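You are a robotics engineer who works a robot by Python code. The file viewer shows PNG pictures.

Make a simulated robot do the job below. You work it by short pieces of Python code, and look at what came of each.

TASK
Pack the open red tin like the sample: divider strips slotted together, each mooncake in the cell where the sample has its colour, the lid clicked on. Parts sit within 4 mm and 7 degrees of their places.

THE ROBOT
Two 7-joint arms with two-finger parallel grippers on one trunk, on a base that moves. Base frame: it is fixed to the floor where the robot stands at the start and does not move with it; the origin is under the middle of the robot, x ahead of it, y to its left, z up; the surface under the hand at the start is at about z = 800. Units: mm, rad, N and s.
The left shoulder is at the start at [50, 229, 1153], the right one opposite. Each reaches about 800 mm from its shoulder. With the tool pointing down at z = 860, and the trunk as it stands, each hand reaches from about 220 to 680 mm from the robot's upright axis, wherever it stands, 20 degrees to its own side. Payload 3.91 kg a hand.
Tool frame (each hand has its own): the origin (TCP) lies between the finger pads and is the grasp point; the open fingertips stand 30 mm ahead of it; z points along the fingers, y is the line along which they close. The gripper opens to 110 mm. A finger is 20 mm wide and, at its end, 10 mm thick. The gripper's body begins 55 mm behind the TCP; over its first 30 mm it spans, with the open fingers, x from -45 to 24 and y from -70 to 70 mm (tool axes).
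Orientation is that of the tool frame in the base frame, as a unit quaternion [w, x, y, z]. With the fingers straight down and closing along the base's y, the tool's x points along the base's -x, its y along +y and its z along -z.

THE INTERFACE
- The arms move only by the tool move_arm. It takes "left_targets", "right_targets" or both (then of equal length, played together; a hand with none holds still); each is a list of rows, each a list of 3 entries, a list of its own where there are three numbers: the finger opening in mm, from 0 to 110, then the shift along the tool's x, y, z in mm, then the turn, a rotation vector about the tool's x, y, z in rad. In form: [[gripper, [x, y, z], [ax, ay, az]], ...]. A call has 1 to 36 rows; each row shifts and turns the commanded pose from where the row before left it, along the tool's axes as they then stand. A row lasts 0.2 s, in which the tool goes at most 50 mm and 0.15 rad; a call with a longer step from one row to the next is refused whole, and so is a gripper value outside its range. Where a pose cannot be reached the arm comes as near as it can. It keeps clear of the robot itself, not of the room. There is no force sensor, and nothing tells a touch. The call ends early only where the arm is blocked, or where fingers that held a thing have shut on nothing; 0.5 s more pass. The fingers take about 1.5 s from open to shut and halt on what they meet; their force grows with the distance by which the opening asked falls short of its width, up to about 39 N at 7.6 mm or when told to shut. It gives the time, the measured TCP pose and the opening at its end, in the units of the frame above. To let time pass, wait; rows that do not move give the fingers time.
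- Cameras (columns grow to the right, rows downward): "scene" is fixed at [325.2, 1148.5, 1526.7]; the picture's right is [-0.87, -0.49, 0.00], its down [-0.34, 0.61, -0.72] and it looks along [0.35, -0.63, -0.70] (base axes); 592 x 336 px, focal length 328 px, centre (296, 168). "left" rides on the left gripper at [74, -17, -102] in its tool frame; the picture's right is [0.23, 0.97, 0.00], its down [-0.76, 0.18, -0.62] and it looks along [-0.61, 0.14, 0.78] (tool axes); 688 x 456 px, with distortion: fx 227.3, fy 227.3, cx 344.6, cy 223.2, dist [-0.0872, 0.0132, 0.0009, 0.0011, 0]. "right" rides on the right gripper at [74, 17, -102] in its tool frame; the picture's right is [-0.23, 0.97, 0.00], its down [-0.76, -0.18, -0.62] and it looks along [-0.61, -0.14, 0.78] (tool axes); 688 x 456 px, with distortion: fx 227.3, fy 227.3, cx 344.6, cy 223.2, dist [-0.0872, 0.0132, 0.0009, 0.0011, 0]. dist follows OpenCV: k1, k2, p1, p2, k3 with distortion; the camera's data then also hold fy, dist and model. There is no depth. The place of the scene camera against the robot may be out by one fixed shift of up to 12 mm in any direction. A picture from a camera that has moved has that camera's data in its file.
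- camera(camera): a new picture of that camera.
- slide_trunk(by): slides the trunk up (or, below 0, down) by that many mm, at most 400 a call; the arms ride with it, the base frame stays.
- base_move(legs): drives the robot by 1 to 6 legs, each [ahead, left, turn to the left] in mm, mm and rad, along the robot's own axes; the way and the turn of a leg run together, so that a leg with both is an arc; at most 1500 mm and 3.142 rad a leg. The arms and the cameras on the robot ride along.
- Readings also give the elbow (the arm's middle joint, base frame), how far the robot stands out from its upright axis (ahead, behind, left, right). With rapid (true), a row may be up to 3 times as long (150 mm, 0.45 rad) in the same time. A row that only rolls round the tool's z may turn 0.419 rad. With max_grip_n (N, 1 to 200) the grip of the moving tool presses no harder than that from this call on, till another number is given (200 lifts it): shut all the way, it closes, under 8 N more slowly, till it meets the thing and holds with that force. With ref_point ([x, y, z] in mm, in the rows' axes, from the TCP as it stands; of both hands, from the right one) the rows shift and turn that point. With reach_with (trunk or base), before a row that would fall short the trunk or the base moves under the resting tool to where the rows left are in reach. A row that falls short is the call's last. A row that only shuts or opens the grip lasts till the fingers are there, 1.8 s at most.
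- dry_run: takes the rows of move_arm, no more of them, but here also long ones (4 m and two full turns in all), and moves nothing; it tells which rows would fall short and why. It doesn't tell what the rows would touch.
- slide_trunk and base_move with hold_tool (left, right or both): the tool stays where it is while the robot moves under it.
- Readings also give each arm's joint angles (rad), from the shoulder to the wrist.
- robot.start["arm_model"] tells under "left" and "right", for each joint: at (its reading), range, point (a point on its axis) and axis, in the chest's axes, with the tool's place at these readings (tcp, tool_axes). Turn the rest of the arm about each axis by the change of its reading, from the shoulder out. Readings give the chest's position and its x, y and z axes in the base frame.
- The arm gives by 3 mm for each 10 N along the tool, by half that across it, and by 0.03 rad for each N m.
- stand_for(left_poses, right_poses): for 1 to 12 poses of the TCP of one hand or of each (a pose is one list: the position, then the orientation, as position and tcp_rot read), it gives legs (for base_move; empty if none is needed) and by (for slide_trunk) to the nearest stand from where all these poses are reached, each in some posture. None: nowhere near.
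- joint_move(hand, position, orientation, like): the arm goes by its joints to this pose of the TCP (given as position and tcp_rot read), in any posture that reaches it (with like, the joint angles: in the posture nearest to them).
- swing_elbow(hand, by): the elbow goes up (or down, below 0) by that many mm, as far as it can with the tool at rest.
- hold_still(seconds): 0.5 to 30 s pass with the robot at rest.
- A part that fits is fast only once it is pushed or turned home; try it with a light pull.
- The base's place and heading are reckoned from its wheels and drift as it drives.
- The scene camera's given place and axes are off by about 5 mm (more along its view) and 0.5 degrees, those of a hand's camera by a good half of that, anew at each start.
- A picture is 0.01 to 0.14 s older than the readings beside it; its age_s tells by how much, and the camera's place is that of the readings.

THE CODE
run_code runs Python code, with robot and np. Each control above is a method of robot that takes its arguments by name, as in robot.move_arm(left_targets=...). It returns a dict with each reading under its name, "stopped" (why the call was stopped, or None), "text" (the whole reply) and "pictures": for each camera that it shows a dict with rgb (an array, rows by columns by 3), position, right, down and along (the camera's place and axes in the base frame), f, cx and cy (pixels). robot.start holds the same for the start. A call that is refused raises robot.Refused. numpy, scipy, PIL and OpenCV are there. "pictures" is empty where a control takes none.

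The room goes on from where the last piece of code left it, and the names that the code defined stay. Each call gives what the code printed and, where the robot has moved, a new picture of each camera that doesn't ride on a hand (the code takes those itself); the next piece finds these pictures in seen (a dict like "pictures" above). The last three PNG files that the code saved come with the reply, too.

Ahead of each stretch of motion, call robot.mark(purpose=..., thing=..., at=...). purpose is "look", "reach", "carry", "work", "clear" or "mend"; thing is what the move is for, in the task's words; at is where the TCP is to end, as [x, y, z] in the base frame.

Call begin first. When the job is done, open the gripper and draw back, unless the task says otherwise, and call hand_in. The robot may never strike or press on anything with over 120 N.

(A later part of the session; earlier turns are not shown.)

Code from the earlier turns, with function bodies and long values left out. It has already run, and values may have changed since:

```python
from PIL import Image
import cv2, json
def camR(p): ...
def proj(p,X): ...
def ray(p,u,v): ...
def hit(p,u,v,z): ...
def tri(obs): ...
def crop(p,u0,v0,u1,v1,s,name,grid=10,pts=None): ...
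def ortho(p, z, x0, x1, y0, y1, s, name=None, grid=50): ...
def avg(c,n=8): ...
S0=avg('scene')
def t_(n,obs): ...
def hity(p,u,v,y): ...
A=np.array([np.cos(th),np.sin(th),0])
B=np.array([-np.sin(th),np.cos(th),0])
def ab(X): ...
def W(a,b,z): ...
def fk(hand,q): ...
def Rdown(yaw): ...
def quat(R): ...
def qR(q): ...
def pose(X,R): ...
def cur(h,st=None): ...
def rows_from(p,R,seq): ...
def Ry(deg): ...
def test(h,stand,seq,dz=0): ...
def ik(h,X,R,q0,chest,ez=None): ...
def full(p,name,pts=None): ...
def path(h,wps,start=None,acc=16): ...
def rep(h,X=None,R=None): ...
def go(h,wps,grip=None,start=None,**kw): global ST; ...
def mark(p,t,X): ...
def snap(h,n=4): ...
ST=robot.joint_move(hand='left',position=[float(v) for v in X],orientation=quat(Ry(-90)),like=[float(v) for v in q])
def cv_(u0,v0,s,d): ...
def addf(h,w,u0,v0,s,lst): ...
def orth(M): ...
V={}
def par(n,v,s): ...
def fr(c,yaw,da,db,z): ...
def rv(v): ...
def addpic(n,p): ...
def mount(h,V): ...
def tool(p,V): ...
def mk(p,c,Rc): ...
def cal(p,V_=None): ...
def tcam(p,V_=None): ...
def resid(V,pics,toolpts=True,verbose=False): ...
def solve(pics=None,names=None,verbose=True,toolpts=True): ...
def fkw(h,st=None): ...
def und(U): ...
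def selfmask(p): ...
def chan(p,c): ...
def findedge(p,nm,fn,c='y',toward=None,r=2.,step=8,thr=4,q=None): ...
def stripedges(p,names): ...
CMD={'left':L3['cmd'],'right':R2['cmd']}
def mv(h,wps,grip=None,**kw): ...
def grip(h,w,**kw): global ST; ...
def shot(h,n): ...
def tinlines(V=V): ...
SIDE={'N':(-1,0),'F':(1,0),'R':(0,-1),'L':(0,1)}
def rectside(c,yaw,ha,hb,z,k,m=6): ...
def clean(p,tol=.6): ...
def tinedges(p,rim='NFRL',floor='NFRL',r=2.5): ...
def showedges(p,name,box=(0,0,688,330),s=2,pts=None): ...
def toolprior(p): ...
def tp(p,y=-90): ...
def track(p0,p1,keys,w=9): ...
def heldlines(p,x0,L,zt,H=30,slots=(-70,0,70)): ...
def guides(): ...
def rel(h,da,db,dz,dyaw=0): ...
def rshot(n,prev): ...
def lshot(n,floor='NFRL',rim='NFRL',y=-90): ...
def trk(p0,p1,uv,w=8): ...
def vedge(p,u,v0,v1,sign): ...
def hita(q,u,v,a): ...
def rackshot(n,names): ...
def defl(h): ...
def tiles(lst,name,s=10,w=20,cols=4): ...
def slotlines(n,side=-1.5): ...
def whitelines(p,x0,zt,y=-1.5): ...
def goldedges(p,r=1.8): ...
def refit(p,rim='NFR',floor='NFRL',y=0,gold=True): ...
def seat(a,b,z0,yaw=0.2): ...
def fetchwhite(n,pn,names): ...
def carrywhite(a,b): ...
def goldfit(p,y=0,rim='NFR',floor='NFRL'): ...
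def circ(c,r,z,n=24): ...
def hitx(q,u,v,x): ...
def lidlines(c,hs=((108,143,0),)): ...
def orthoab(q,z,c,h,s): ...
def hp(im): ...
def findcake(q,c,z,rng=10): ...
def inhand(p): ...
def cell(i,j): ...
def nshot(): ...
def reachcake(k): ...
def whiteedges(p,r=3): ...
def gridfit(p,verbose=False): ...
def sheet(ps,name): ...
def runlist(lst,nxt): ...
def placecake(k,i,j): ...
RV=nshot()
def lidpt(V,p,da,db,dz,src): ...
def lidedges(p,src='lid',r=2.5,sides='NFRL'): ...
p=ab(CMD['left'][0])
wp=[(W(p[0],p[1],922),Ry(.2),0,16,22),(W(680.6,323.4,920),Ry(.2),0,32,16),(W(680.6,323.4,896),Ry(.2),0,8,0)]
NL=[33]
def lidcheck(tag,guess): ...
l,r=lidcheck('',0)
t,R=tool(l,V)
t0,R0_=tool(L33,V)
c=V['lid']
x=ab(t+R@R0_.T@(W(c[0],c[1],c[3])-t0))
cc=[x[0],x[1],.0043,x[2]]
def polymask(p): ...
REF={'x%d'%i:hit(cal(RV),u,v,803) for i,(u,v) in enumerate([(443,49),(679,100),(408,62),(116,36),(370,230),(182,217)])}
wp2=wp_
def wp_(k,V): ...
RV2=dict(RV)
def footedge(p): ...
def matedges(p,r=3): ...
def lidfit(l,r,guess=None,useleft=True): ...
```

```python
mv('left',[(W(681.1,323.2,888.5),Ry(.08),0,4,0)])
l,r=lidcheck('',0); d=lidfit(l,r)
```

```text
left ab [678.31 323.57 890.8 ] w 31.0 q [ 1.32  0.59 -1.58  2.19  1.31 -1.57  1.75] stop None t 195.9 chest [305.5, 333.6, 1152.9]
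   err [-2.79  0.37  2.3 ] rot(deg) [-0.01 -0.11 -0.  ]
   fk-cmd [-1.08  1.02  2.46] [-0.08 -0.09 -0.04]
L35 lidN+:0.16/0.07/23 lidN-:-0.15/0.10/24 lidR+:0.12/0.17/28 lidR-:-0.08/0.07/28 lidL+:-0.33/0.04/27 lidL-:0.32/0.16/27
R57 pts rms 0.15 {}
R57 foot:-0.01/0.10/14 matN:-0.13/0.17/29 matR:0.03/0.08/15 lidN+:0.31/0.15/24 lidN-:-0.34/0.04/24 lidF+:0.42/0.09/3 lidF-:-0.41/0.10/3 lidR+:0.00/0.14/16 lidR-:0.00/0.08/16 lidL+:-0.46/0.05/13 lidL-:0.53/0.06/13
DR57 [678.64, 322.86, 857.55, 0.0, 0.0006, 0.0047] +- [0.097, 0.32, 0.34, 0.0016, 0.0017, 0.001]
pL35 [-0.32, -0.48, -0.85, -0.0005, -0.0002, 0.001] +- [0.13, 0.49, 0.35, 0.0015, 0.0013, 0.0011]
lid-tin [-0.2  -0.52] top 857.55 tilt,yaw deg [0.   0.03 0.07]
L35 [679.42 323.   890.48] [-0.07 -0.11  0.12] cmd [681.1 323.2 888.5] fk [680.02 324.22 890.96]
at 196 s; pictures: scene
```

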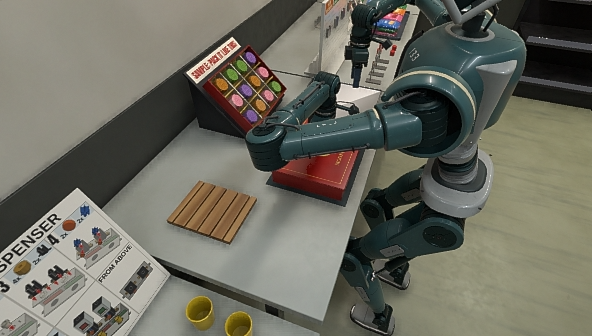

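```python
mv('left',[(W(681.0,323.6,876),Ry(.08),0,4,0)])
print(defl('left'))
l,r=lidcheck('',0); d=lidfit(l,r)
crop(avg('scene'),255,130,375,215,9,'c.png')
```

```text
left ab [679.84 323.65 878.9 ] w 31.0 q [ 1.3   0.59 -1.6   2.18  1.29 -1.55  1.74] stop None t 196.9 chest [304.4, 332.8, 1152.0]
   err [-1.16  0.05  2.9 ] rot(deg) [ 0.11 -0.12  0.11]
   fk-cmd [-0.49  0.35  3.04] [ 0.01 -0.02  0.07]
(np.float64(2.9695541882618954), np.float64(0.07338988108848209))
L36 lidN+:0.15/0.08/23 lidN-:-0.16/0.11/25 lidR+:0.10/0.16/28 lidR-:-0.09/0.08/28 lidL+:-0.31/0.05/27 lidL-:0.35/0.14/27
R58 pts rms 0.16 {}
R58 foot:0.08/0.10/14 matN:-0.10/0.17/29 matR:-0.01/0.09/15 lidN+:0.29/0.11/24 lidN-:-0.33/0.07/23 lidF+:0.47/0.10/3 lidF-:-0.28/0.16/4 lidR+:0.00/0.19/15 lidR-:0.00/0.07/15 lidL+:-0.45/0.05/14 lidL-:0.48/0.10/13
DR58 [679.4, 323.38, 846.51, 0.0018, -0.0004, 0.0051] +- [0.1, 0.27, 0.28, 0.0014, 0.0017, 0.001]
pL36 [0.22, 0.0016, 0.47, -0.0002, -0.0001, 0.0] +- [0.13, 0.41, 0.29, 0.0014, 0.0013, 0.0011]
lid-tin [0.56 0.01] top 846.51 tilt,yaw deg [ 0.1  -0.03  0.09]
L36 [680.2  323.46 879.41] [ 0.03 -0.07  0.16] cmd [681.  323.6 876. ] fk [680.51 323.95 879.04]
at 197 s; pictures: scene, c.png
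```

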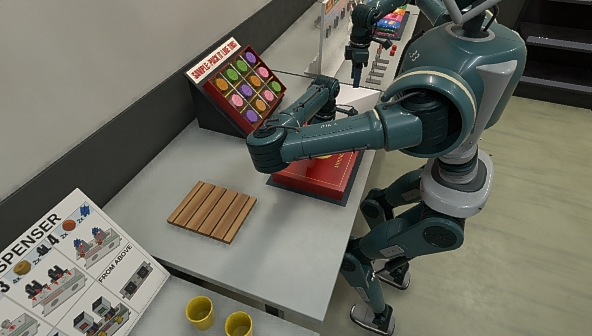

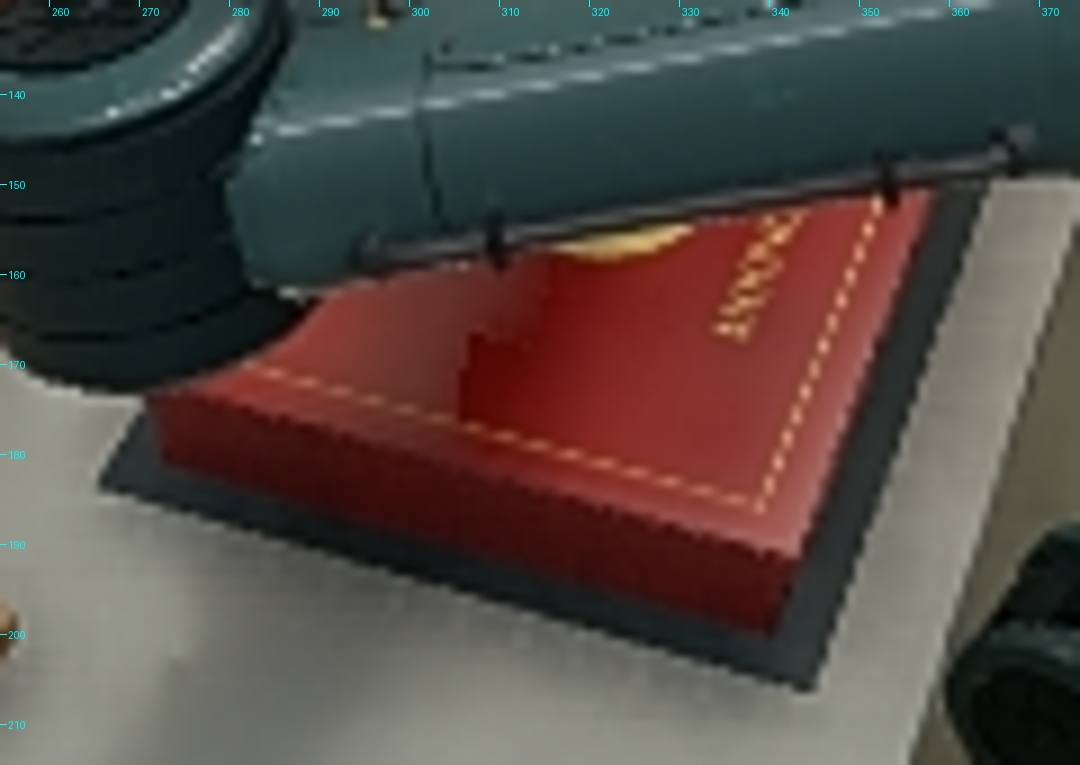

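```python
mark('work','lid',W(680.5,323.5,877))
mv('left',[(W(680.6,323.6,865),Ry(.08),0,3,0)])
print(defl('left'))
l,r=lidcheck('',0); d=lidfit(l,r,guess=[679,323.4,845])
print('lid below tcp',tool(l,V)[0][2]-d[2])
```

```text
left ab [679.52 325.62 878.3 ] w 31.0 q [ 1.31  0.59 -1.62  2.17  1.28 -1.54  1.74] stop None t 198.0 chest [302.7, 333.9, 1153.7]
   err [-1.08  2.02 13.3 ] rot(deg) [-0.02 -0.23 -0.  ]
   fk-cmd [-1.59  1.84 13.51] [-0.01 -0.12  0.03]
(np.float64(13.402992507124509), np.float64(0.12418144733535809))
L37 lidN+:0.15/0.06/23 lidN-:-0.16/0.10/25 lidR+:0.10/0.17/28 lidR-:-0.08/0.07/28 lidL+:-0.34/0.04/28 lidL-:0.32/0.13/27
R59 pts rms 0.22 {}
R59 foot:0.07/0.09/14 matN:-0.07/0.18/29 matR:-0.01/0.09/15 lidN+:0.29/0.15/24 lidN-:-0.32/0.06/23 lidF+:0.38/0.11/4 lidF-:-0.28/0.11/4 lidR+:0.01/0.18/15 lidR-:0.03/0.06/15 lidL+:-0.41/0.06/13 lidL-:0.52/0.10/13
DR59 [679.08, 323.72, 845.4, 0.0029, 0.0006, 0.0049] +- [0.1, 0.29, 0.3, 0.0015, 0.0017, 0.001]
pL37 [0.34, -0.94, -0.78, -0.001, -0.0002, 0.0008] +- [0.13, 0.47, 0.3, 0.0016, 0.0014, 0.0011]
lid-tin [0.24 0.35] top 845.4 tilt,yaw deg [0.17 0.04 0.08]
L37 [679.82 324.08 878.3 ] [-0.08 -0.19  0.14] cmd [680.6 323.6 865. ] fk [679.01 325.44 878.51]
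lid below tcp 32.89894889558309
at 198 s; pictures: scene
```

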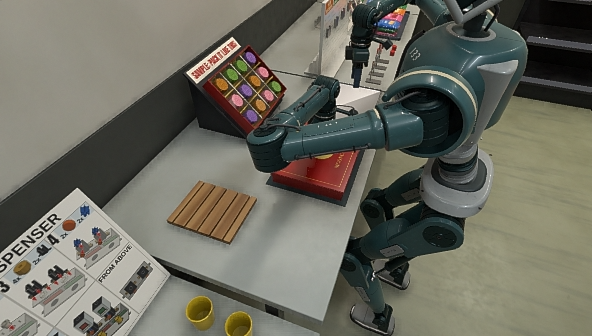

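```python
mark('work','lid',W(680.3,323.6,880.5))
mv('left',[(W(680.3,323.6,880.7),Ry(.08),0,5,0)])
print(defl('left'))
l,r=lidcheck('',0); d=lidfit(l,r,guess=[679,323.4,846])
print('lid below tcp',tool(l,V)[0][2]-d[2])
```

```text
left ab [681.24 326.28 881.9 ] w 31.0 q [ 1.32  0.6  -1.61  2.18  1.29 -1.55  1.74] stop None t 199.3 chest [304.1, 334.1, 1152.1]
   err [0.94 2.68 1.2 ] rot(deg) [-0.12 -0.11 -0.  ]
   fk-cmd [0.09 2.58 0.6 ] [-0.06 -0.15  0.05]
(np.float64(0.8988534061729752), np.float64(0.16857055997900552))
L38 lidN+:0.15/0.07/23 lidN-:-0.14/0.05/24 lidR+:0.12/0.12/28 lidR-:-0.10/0.10/27 lidL+:-0.33/0.06/12 lidL-:0.28/0.20/24
R60 pts rms 0.16 {}
R60 foot:-0.03/0.10/14 matN:-0.11/0.17/29 matR:0.08/0.09/15 lidN+:0.22/0.13/24 lidN-:-0.25/0.05/24 lidF-:-0.01/0.16/5 lidR+:0.06/0.17/15 lidR-:-0.02/0.07/15 lidL+:-0.49/0.06/13 lidL-:0.54/0.10/13
DR60 [679.87, 324.51, 848.7, 0.0014, -0.0013, 0.0054] +- [0.099, 0.3, 0.32, 0.0015, 0.0018, 0.001]
pL38 [-0.36, -0.56, -0.71, -0.0005, 0.0004, 0.0007] +- [0.13, 0.46, 0.32, 0.0015, 0.0014, 0.0011]
lid-tin [1.03 1.13] top 848.7 tilt,yaw deg [ 0.08 -0.07  0.11]
L38 [680.64 325.06 881.58] [-0.11 -0.11  0.15] cmd [680.3 323.6 880.7] fk [680.39 326.18 881.3 ]
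lid below tcp 32.88035429771605
at 199 s; pictures: scene
```

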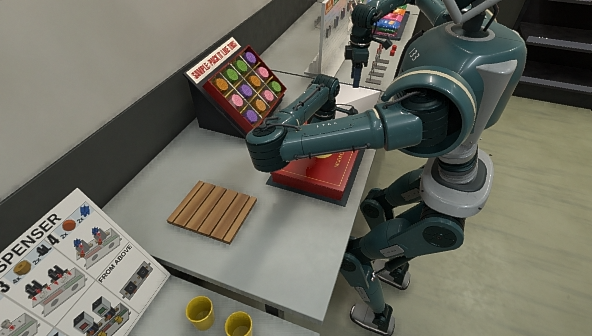

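```python
ims=[crop(cal(p),435,40,505,130,7,'a.png') for p in (R58,R59,R60)]
o=Image.new('RGB',(490*3,630)); [o.paste(im,(490*i,0)) for i,im in enumerate(ims)]; o.save('a.png')
S2=avg('scene')
ims=[crop(p,260,160,360,212,10,'c.png') for p in (S0,S2)]
o=Image.new('RGB',(1000,1040)); [o.paste(im,(0,520*i)) for i,im in enumerate(ims)]; o.save('c.png')
print(ST['text'])
```

```text
time: 199.3
left_position: [627.0, 421.2, 881.9]
left_tcp_rot: [0.001, -0.073, 0.997, -0.001]
left_width: 31.0
left_joint angles: [1.316, 0.597, -1.606, 2.182, 1.293, -1.546, 1.738]
left_elbow: [614.6, 720.3, 1086.3]
right_position: [632.8, 158.3, 988.6]
right_tcp_rot: [-0.001, -0.242, 0.97, 0.0]
right_width: 53.1
right_joint angles: [1.792, 0.925, -1.717, 2.306, -1.449, 1.504, -2.262]
right_elbow: [553.0, -132.0, 1197.8]
left joints allow a turn about the tool's z of: [4.712, -1.396]
trunk travel left (down, up): [-373.0, 130.0]
robot x, y, heading: [305.0, 329.2, -0.001]
stands out: [377.0, 295.0, 444.0, 526.0]
chest position: [304.1, 334.1, 1152.1]
chest axes: [[1.0, 0.0013, 0.0001], [-0.0013, 1.0, 0.0], [-0.0001, 0.0, 1.0]]
at 199 s; pictures: a.png, c.png
```

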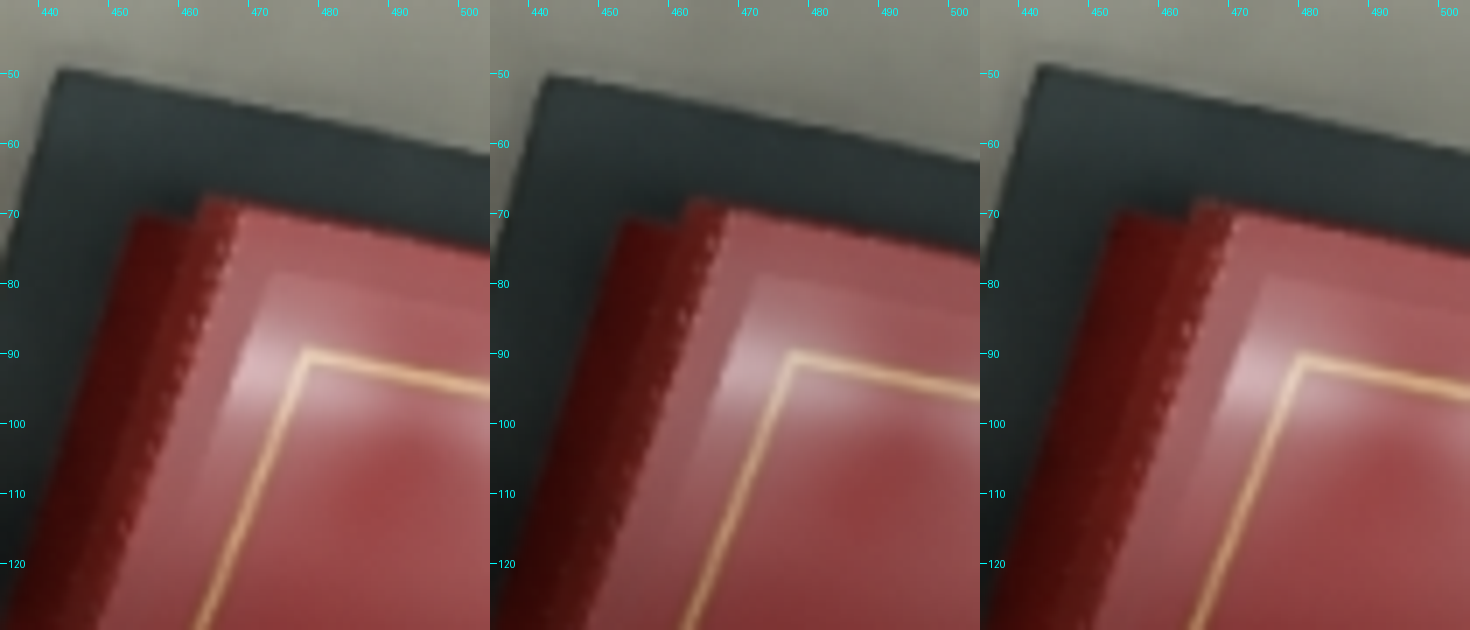

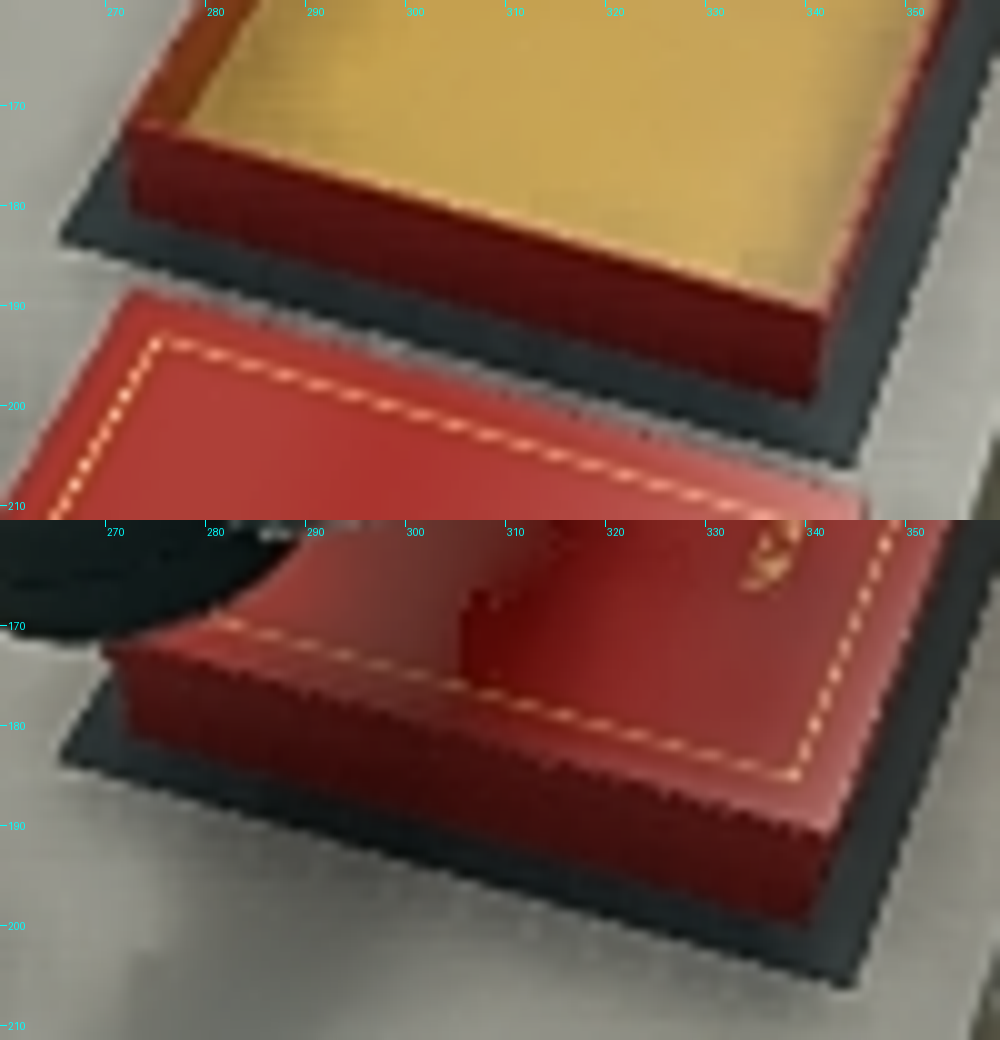

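```python
import io,contextlib
def lidstate(z):
    l,r=lidcheck('',0)
    with contextlib.redirect_stdout(io.StringIO()): d=lidfit(l,r,guess=[679,323.4,z])
    print('>> cmd',ab(CMD['left'][0]),'tcp',ab(tool(l,V)[0]),'lid-tin',d[:2]-V['tin'][:2],'top',d[2].round(2),'tilt',np.degrees(d[3:]-[0,0,V['tin'][2]]),'below',(tool(l,V)[0][2]-d[2]).round(2)); return d
mark('mend','lid',W(680.2,323.2,878))
mv('left',[(W(680.0,323.0,896),Ry(.03),0,6,0)])
d=lidstate(864)
```

```text
left ab [677.96 323.22 897.8 ] w 31.0 q [ 1.34  0.59 -1.58  2.2   1.33 -1.57  1.75] stop None t 200.2 chest [304.3, 334.0, 1152.0]
   err [-2.04  0.22  1.8 ] rot(deg) [-0.01 -0.11  0.05]
   fk-cmd [-1.31  2.   -0.11] [ 0.08 -0.11  0.12]
>> cmd [680. 323. 896.] tcp [679.01 323.49 896.81] lid-tin [-0.59 -0.22] top 863.94 tilt [ 0.12 -0.1   0.08] below 32.86
at 200 s; pictures: scene
```

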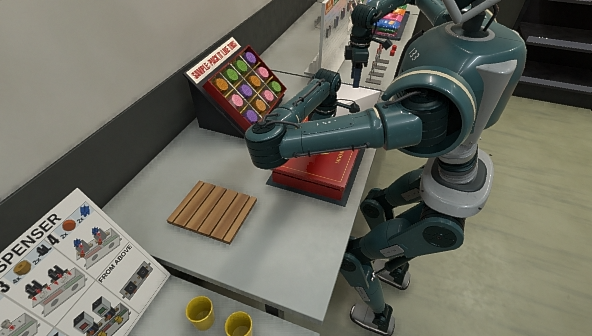

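```python
mv('left',[(W(680.4,323.1,877),Ry(.03),0,4,0)])
d=lidstate(846.5)
if d[2]<849 and np.abs(d[:2]-V['tin'][:2]).max()<1.3:
    mark('work','lid',W(680.3,323.1,877))
    mv('left',[(W(680.3,323.1,871),Ry(.03),0,3,0)])
    d=lidstate(846)
    mv('left',[(W(680.3,323.0,859),Ry(.03),0,3,0)])
    d=lidstate(845)
```

```text
left ab [680.1  324.72 879.4 ] w 31.0 q [ 1.31  0.59 -1.61  2.18  1.29 -1.55  1.74] stop None t 201.4 chest [304.1, 334.2, 1152.1]
   err [-0.3   1.62  2.4 ] rot(deg) [-0.01 -0.11  0.16]
   fk-cmd [-0.78  2.22  1.69] [ 0.04 -0.06  0.04]
>> cmd [680.4 323.1 877. ] tcp [680.21 323.86 879.28] lid-tin [0.59 0.16] top 846.45 tilt [ 0.13 -0.06  0.11] below 32.84
left ab [679.97 324.54 879.2 ] w 31.0 q [ 1.31  0.59 -1.61  2.18  1.28 -1.55  1.74] stop None t 202.2 chest [303.3, 333.2, 1153.0]
   err [-0.33  1.44  8.2 ] rot(deg) [-0.02 -0.23  0.16]
   fk-cmd [-0.31  1.08  8.19] [-0.02 -0.3   0.12]
>> cmd [680.3 323.1 871. ] tcp [680.09 323.61 879.3 ] lid-tin [ 0.54 -0.16] top 846.44 tilt [ 0.1  -0.01  0.12] below 32.86
left ab [680.06 325.13 875.4 ] w 31.0 q [ 1.3   0.59 -1.61  2.17  1.27 -1.54  1.74] stop None t 203.4 chest [303.2, 333.2, 1152.3]
   err [-0.24  2.13 16.4 ] rot(deg) [ 0.08 -0.47  0.16]
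   fk-cmd [-0.05  1.71 16.11] [ 0.1  -0.44  0.05]
>> cmd [680.3 323.  859. ] tcp [680.14 324.29 875.98] lid-tin [0.43 0.58] top 845.2 tilt [0.2  0.05 0.14] below 30.78
at 203 s; pictures: scene
```

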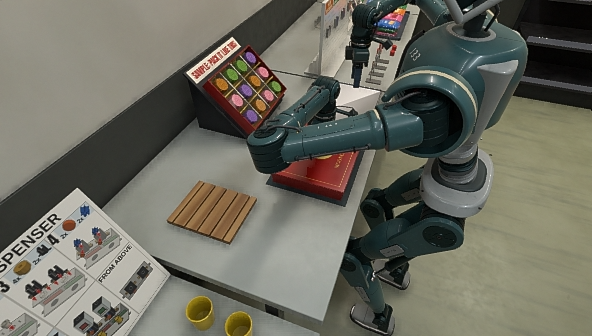

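```python
mv('left',[(W(680.3,323.0,874.3),Ry(.03),0,3,0)])
d=lidstate(845.5)
```

```text
left ab [680.16 325.12 875.4 ] w 30.7 q [ 1.3   0.59 -1.61  2.18  1.27 -1.55  1.74] stop None t 204.8 chest [304.4, 333.4, 1152.9]
   err [-0.14  2.12  1.1 ] rot(deg) [ 0.08 -0.47  0.16]
   fk-cmd [-0.77  2.1   2.34] [ 0.1  -0.37  0.03]
>> cmd [680.3 323.  874.3] tcp [680.01 323.93 876.13] lid-tin [0.29 0.4 ] top 845.39 tilt [ 0.09 -0.03  0.12] below 30.74
at 205 s; pictures: scene
```

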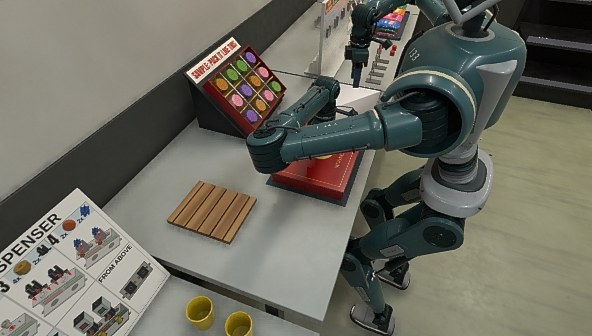

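```python
mark('work','lid',W(680.3,323.0,876.3))
mv('left',[(W(680.3,323.0,876.4),Ry(.03),0,1,0)])
d=lidstate(845.5)
```

```text
left ab [680.16 325.12 875.4 ] w 30.7 q [ 1.3   0.59 -1.61  2.18  1.27 -1.55  1.74] stop None t 205.6 chest [304.7, 333.7, 1153.0]
   err [-0.14  2.12 -1.  ] rot(deg) [ 0.09 -0.35  0.16]
   fk-cmd [-0.56  1.84  0.04] [ 0.03 -0.23  0.01]
>> cmd [680.3 323.  876.4] tcp [680.02 324.09 876.19] lid-tin [0.27 0.41] top 845.45 tilt [ 0.11 -0.06  0.11] below 30.74
at 206 s; pictures: scene
```

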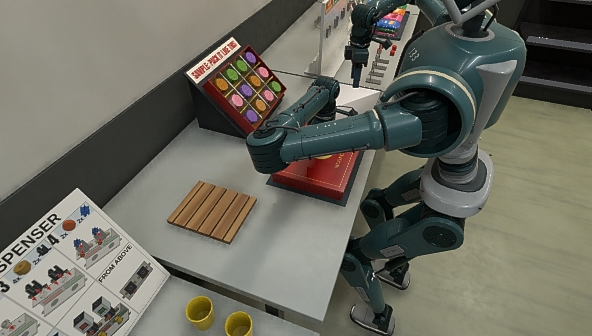

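```python
mark('clear','lid',W(660,430,1000))
grip('left',56)
d=lidstate(845.5)
mv('left',[(W(680.3,323.5,930),Ry(0),56,22,20),(W(665,420,1000),Ry(0),70,40,0)])
l,r=lidcheck('',0); d=lidfit(l,r,guess=[679,323.6,845.4])
full(cal(l),'a.png'); full(cal(r),'b.png')
S3=avg('scene'); crop(S3,130,20,420,330,4,'c.png')
```

```text
left ab [679.43 322.2  878.8 ] w 55.4 q [ 1.3   0.59 -1.6   2.18  1.28 -1.55  1.74] stop None t 206.4 chest [304.3, 333.3, 1153.2]
   err [-0.87 -0.8   2.4 ] rot(deg) [ 0.1  -0.24  0.16]
   fk-cmd [-1.32  0.58  2.16] [ 0.1  -0.19  0.06]
>> cmd [680.3 323.  876.4] tcp [679.32 322.19 878.49] lid-tin [0.27 0.33] top 845.49 tilt [ 0.06 -0.01  0.14] below 33.0
left ab [ 665.76  421.1  1001.4 ] w 69.6 q [ 1.52  0.96 -1.35  2.43  1.69 -1.71  1.62] stop None t 208.4 chest [304.4, 333.3, 1152.8]
   err [0.76 1.1  1.4 ] rot(deg) [-0.23  0.02  0.08]
   fk-cmd [-0.19  0.68  1.99] [-0.15 -0.11  0.13]
L46 lidN+:0.35/0.14/22 lidN-:-0.30/0.06/14 lidF+:0.35/0.08/17 lidF-:-0.43/0.08/17 lidR+:0.21/0.08/22 lidR-:-0.19/0.11/21 lidL+:-0.12/0.09/20 lidL-:0.07/0.19/19
R68 pts rms 0.18 {}
R68 foot:-0.04/0.13/14 matN:-0.12/0.18/29 matR:0.06/0.10/15 lidN+:0.29/0.13/24 lidN-:-0.36/0.05/23 lidF+:0.43/0.08/8 lidF-:-0.30/0.13/9 lidR+:0.01/0.16/15 lidR-:0.02/0.09/15 lidL+:-0.48/0.04/19 lidL-:0.51/0.08/18
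DR68 [679.11, 323.66, 845.46, 0.0006, 0.0, 0.0054] +- [0.1, 0.29, 0.3, 0.0014, 0.0017, 0.00099]
pL46 [-0.35, -0.48, 0.11, -0.0002, 0.0001, -0.0002] +- [0.25, 0.33, 0.35, 0.0014, 0.0013, 0.0011]
lid-tin [0.27 0.29] top 845.46 tilt,yaw deg [0.03 0.   0.11]
L46 [ 665.21  419.64 1002.11] [-0.2  -0.05  0.09] cmd [ 665.  420. 1000.] fk [ 664.81  420.68 1001.99]
at 208 s; pictures: scene, a.png, b.png, c.png
```

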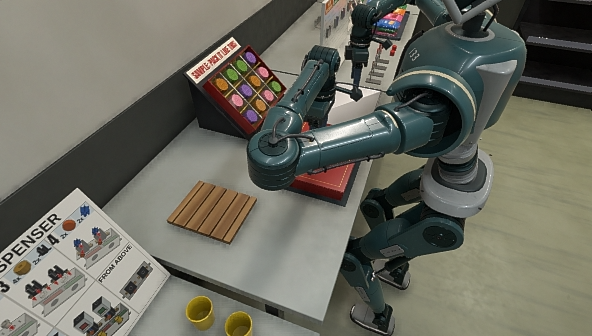

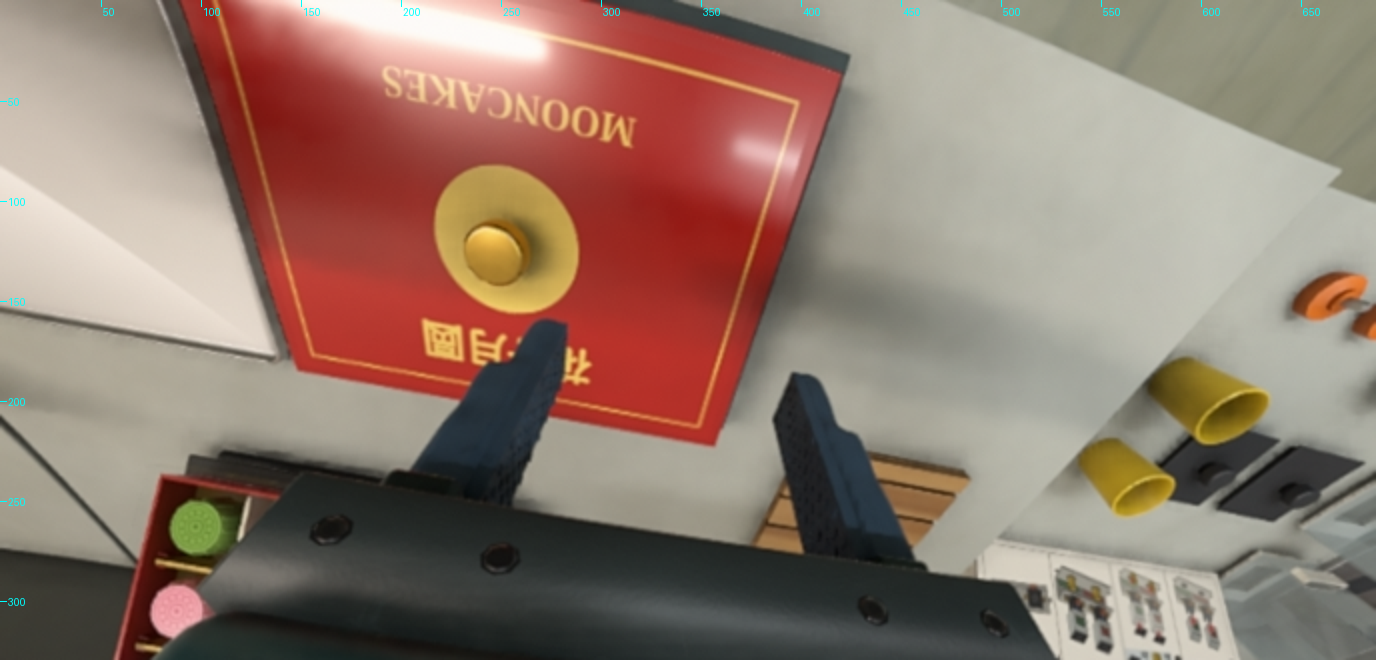

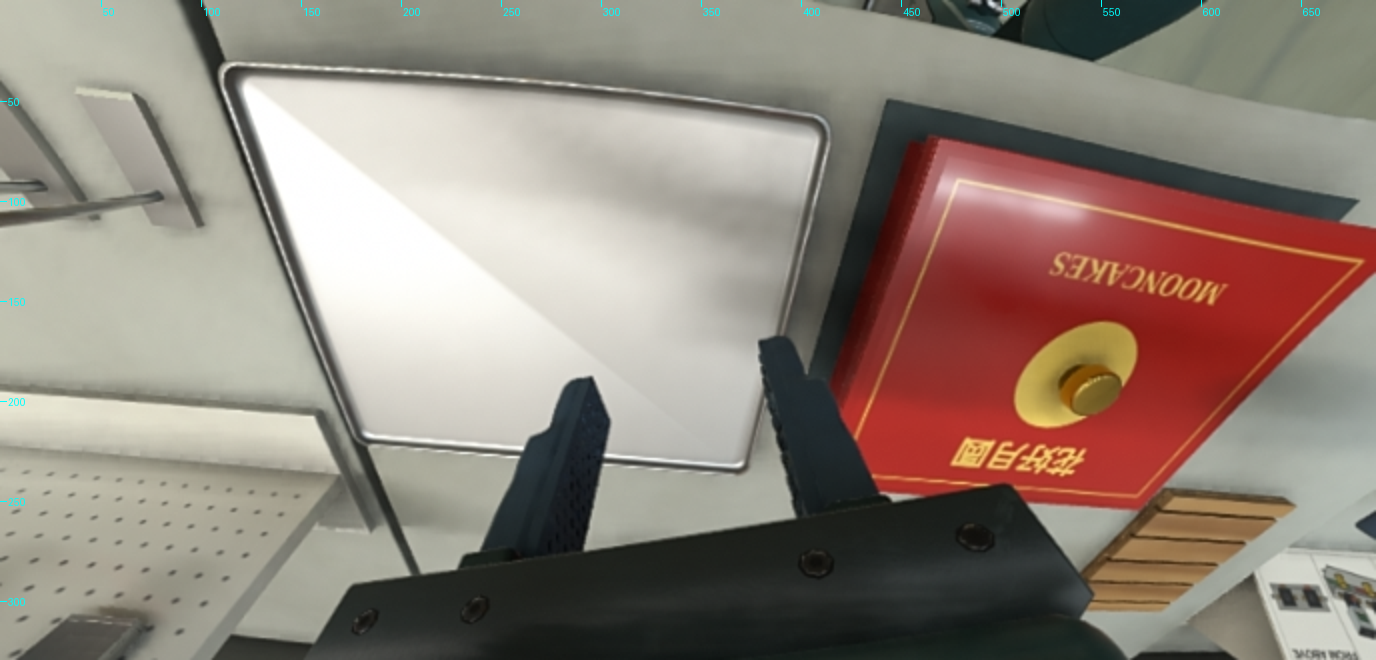

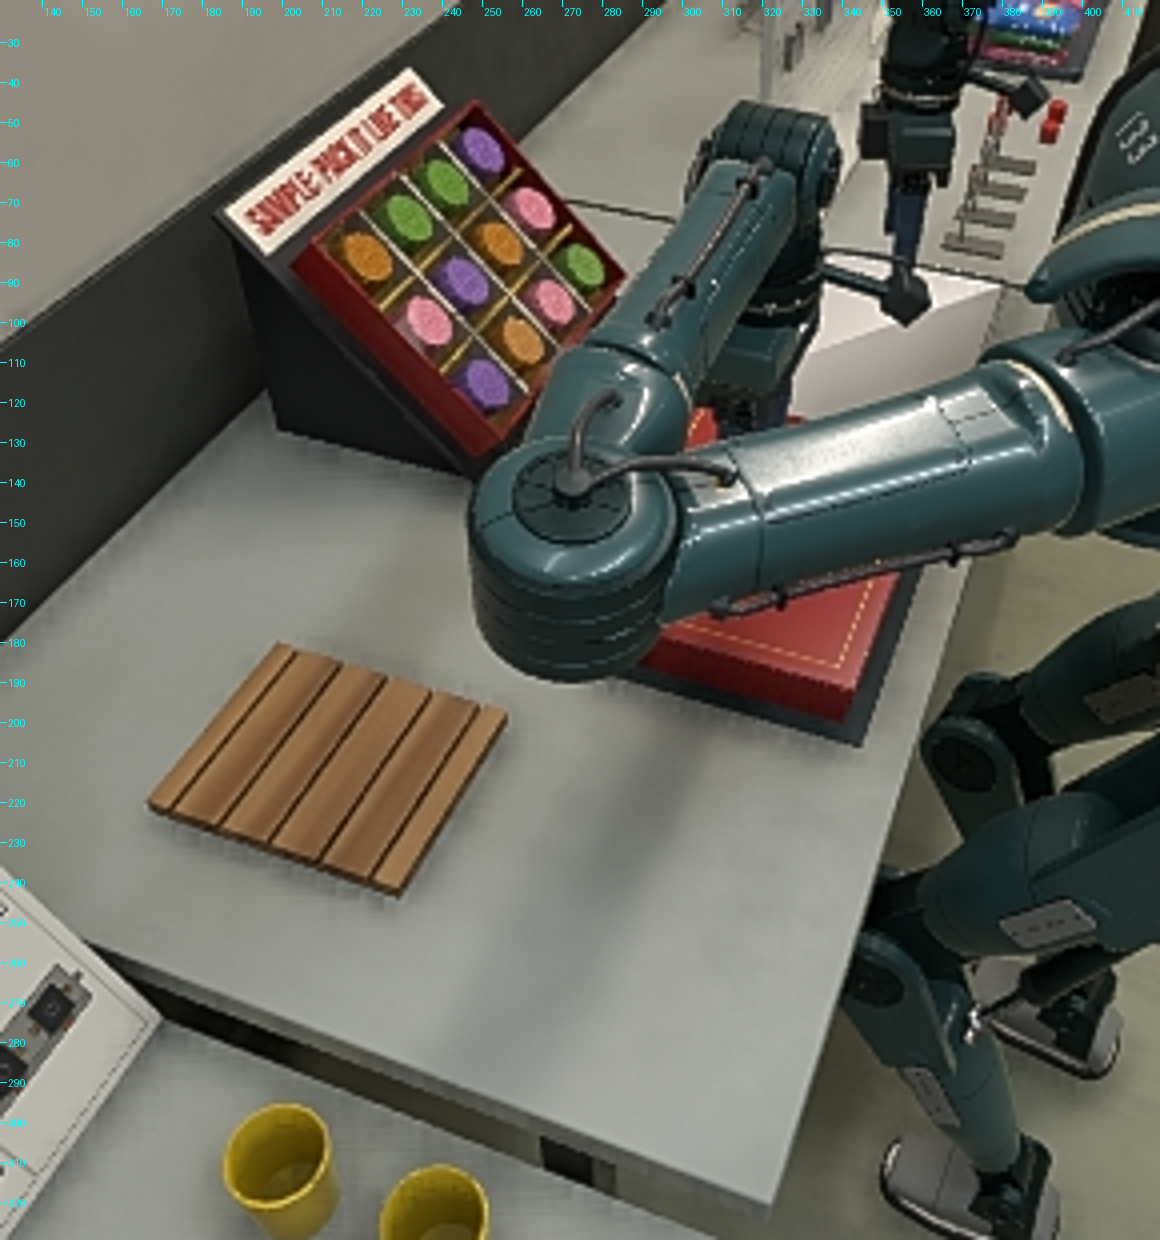

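Request:
hand_in()

```text
Handed in.
```

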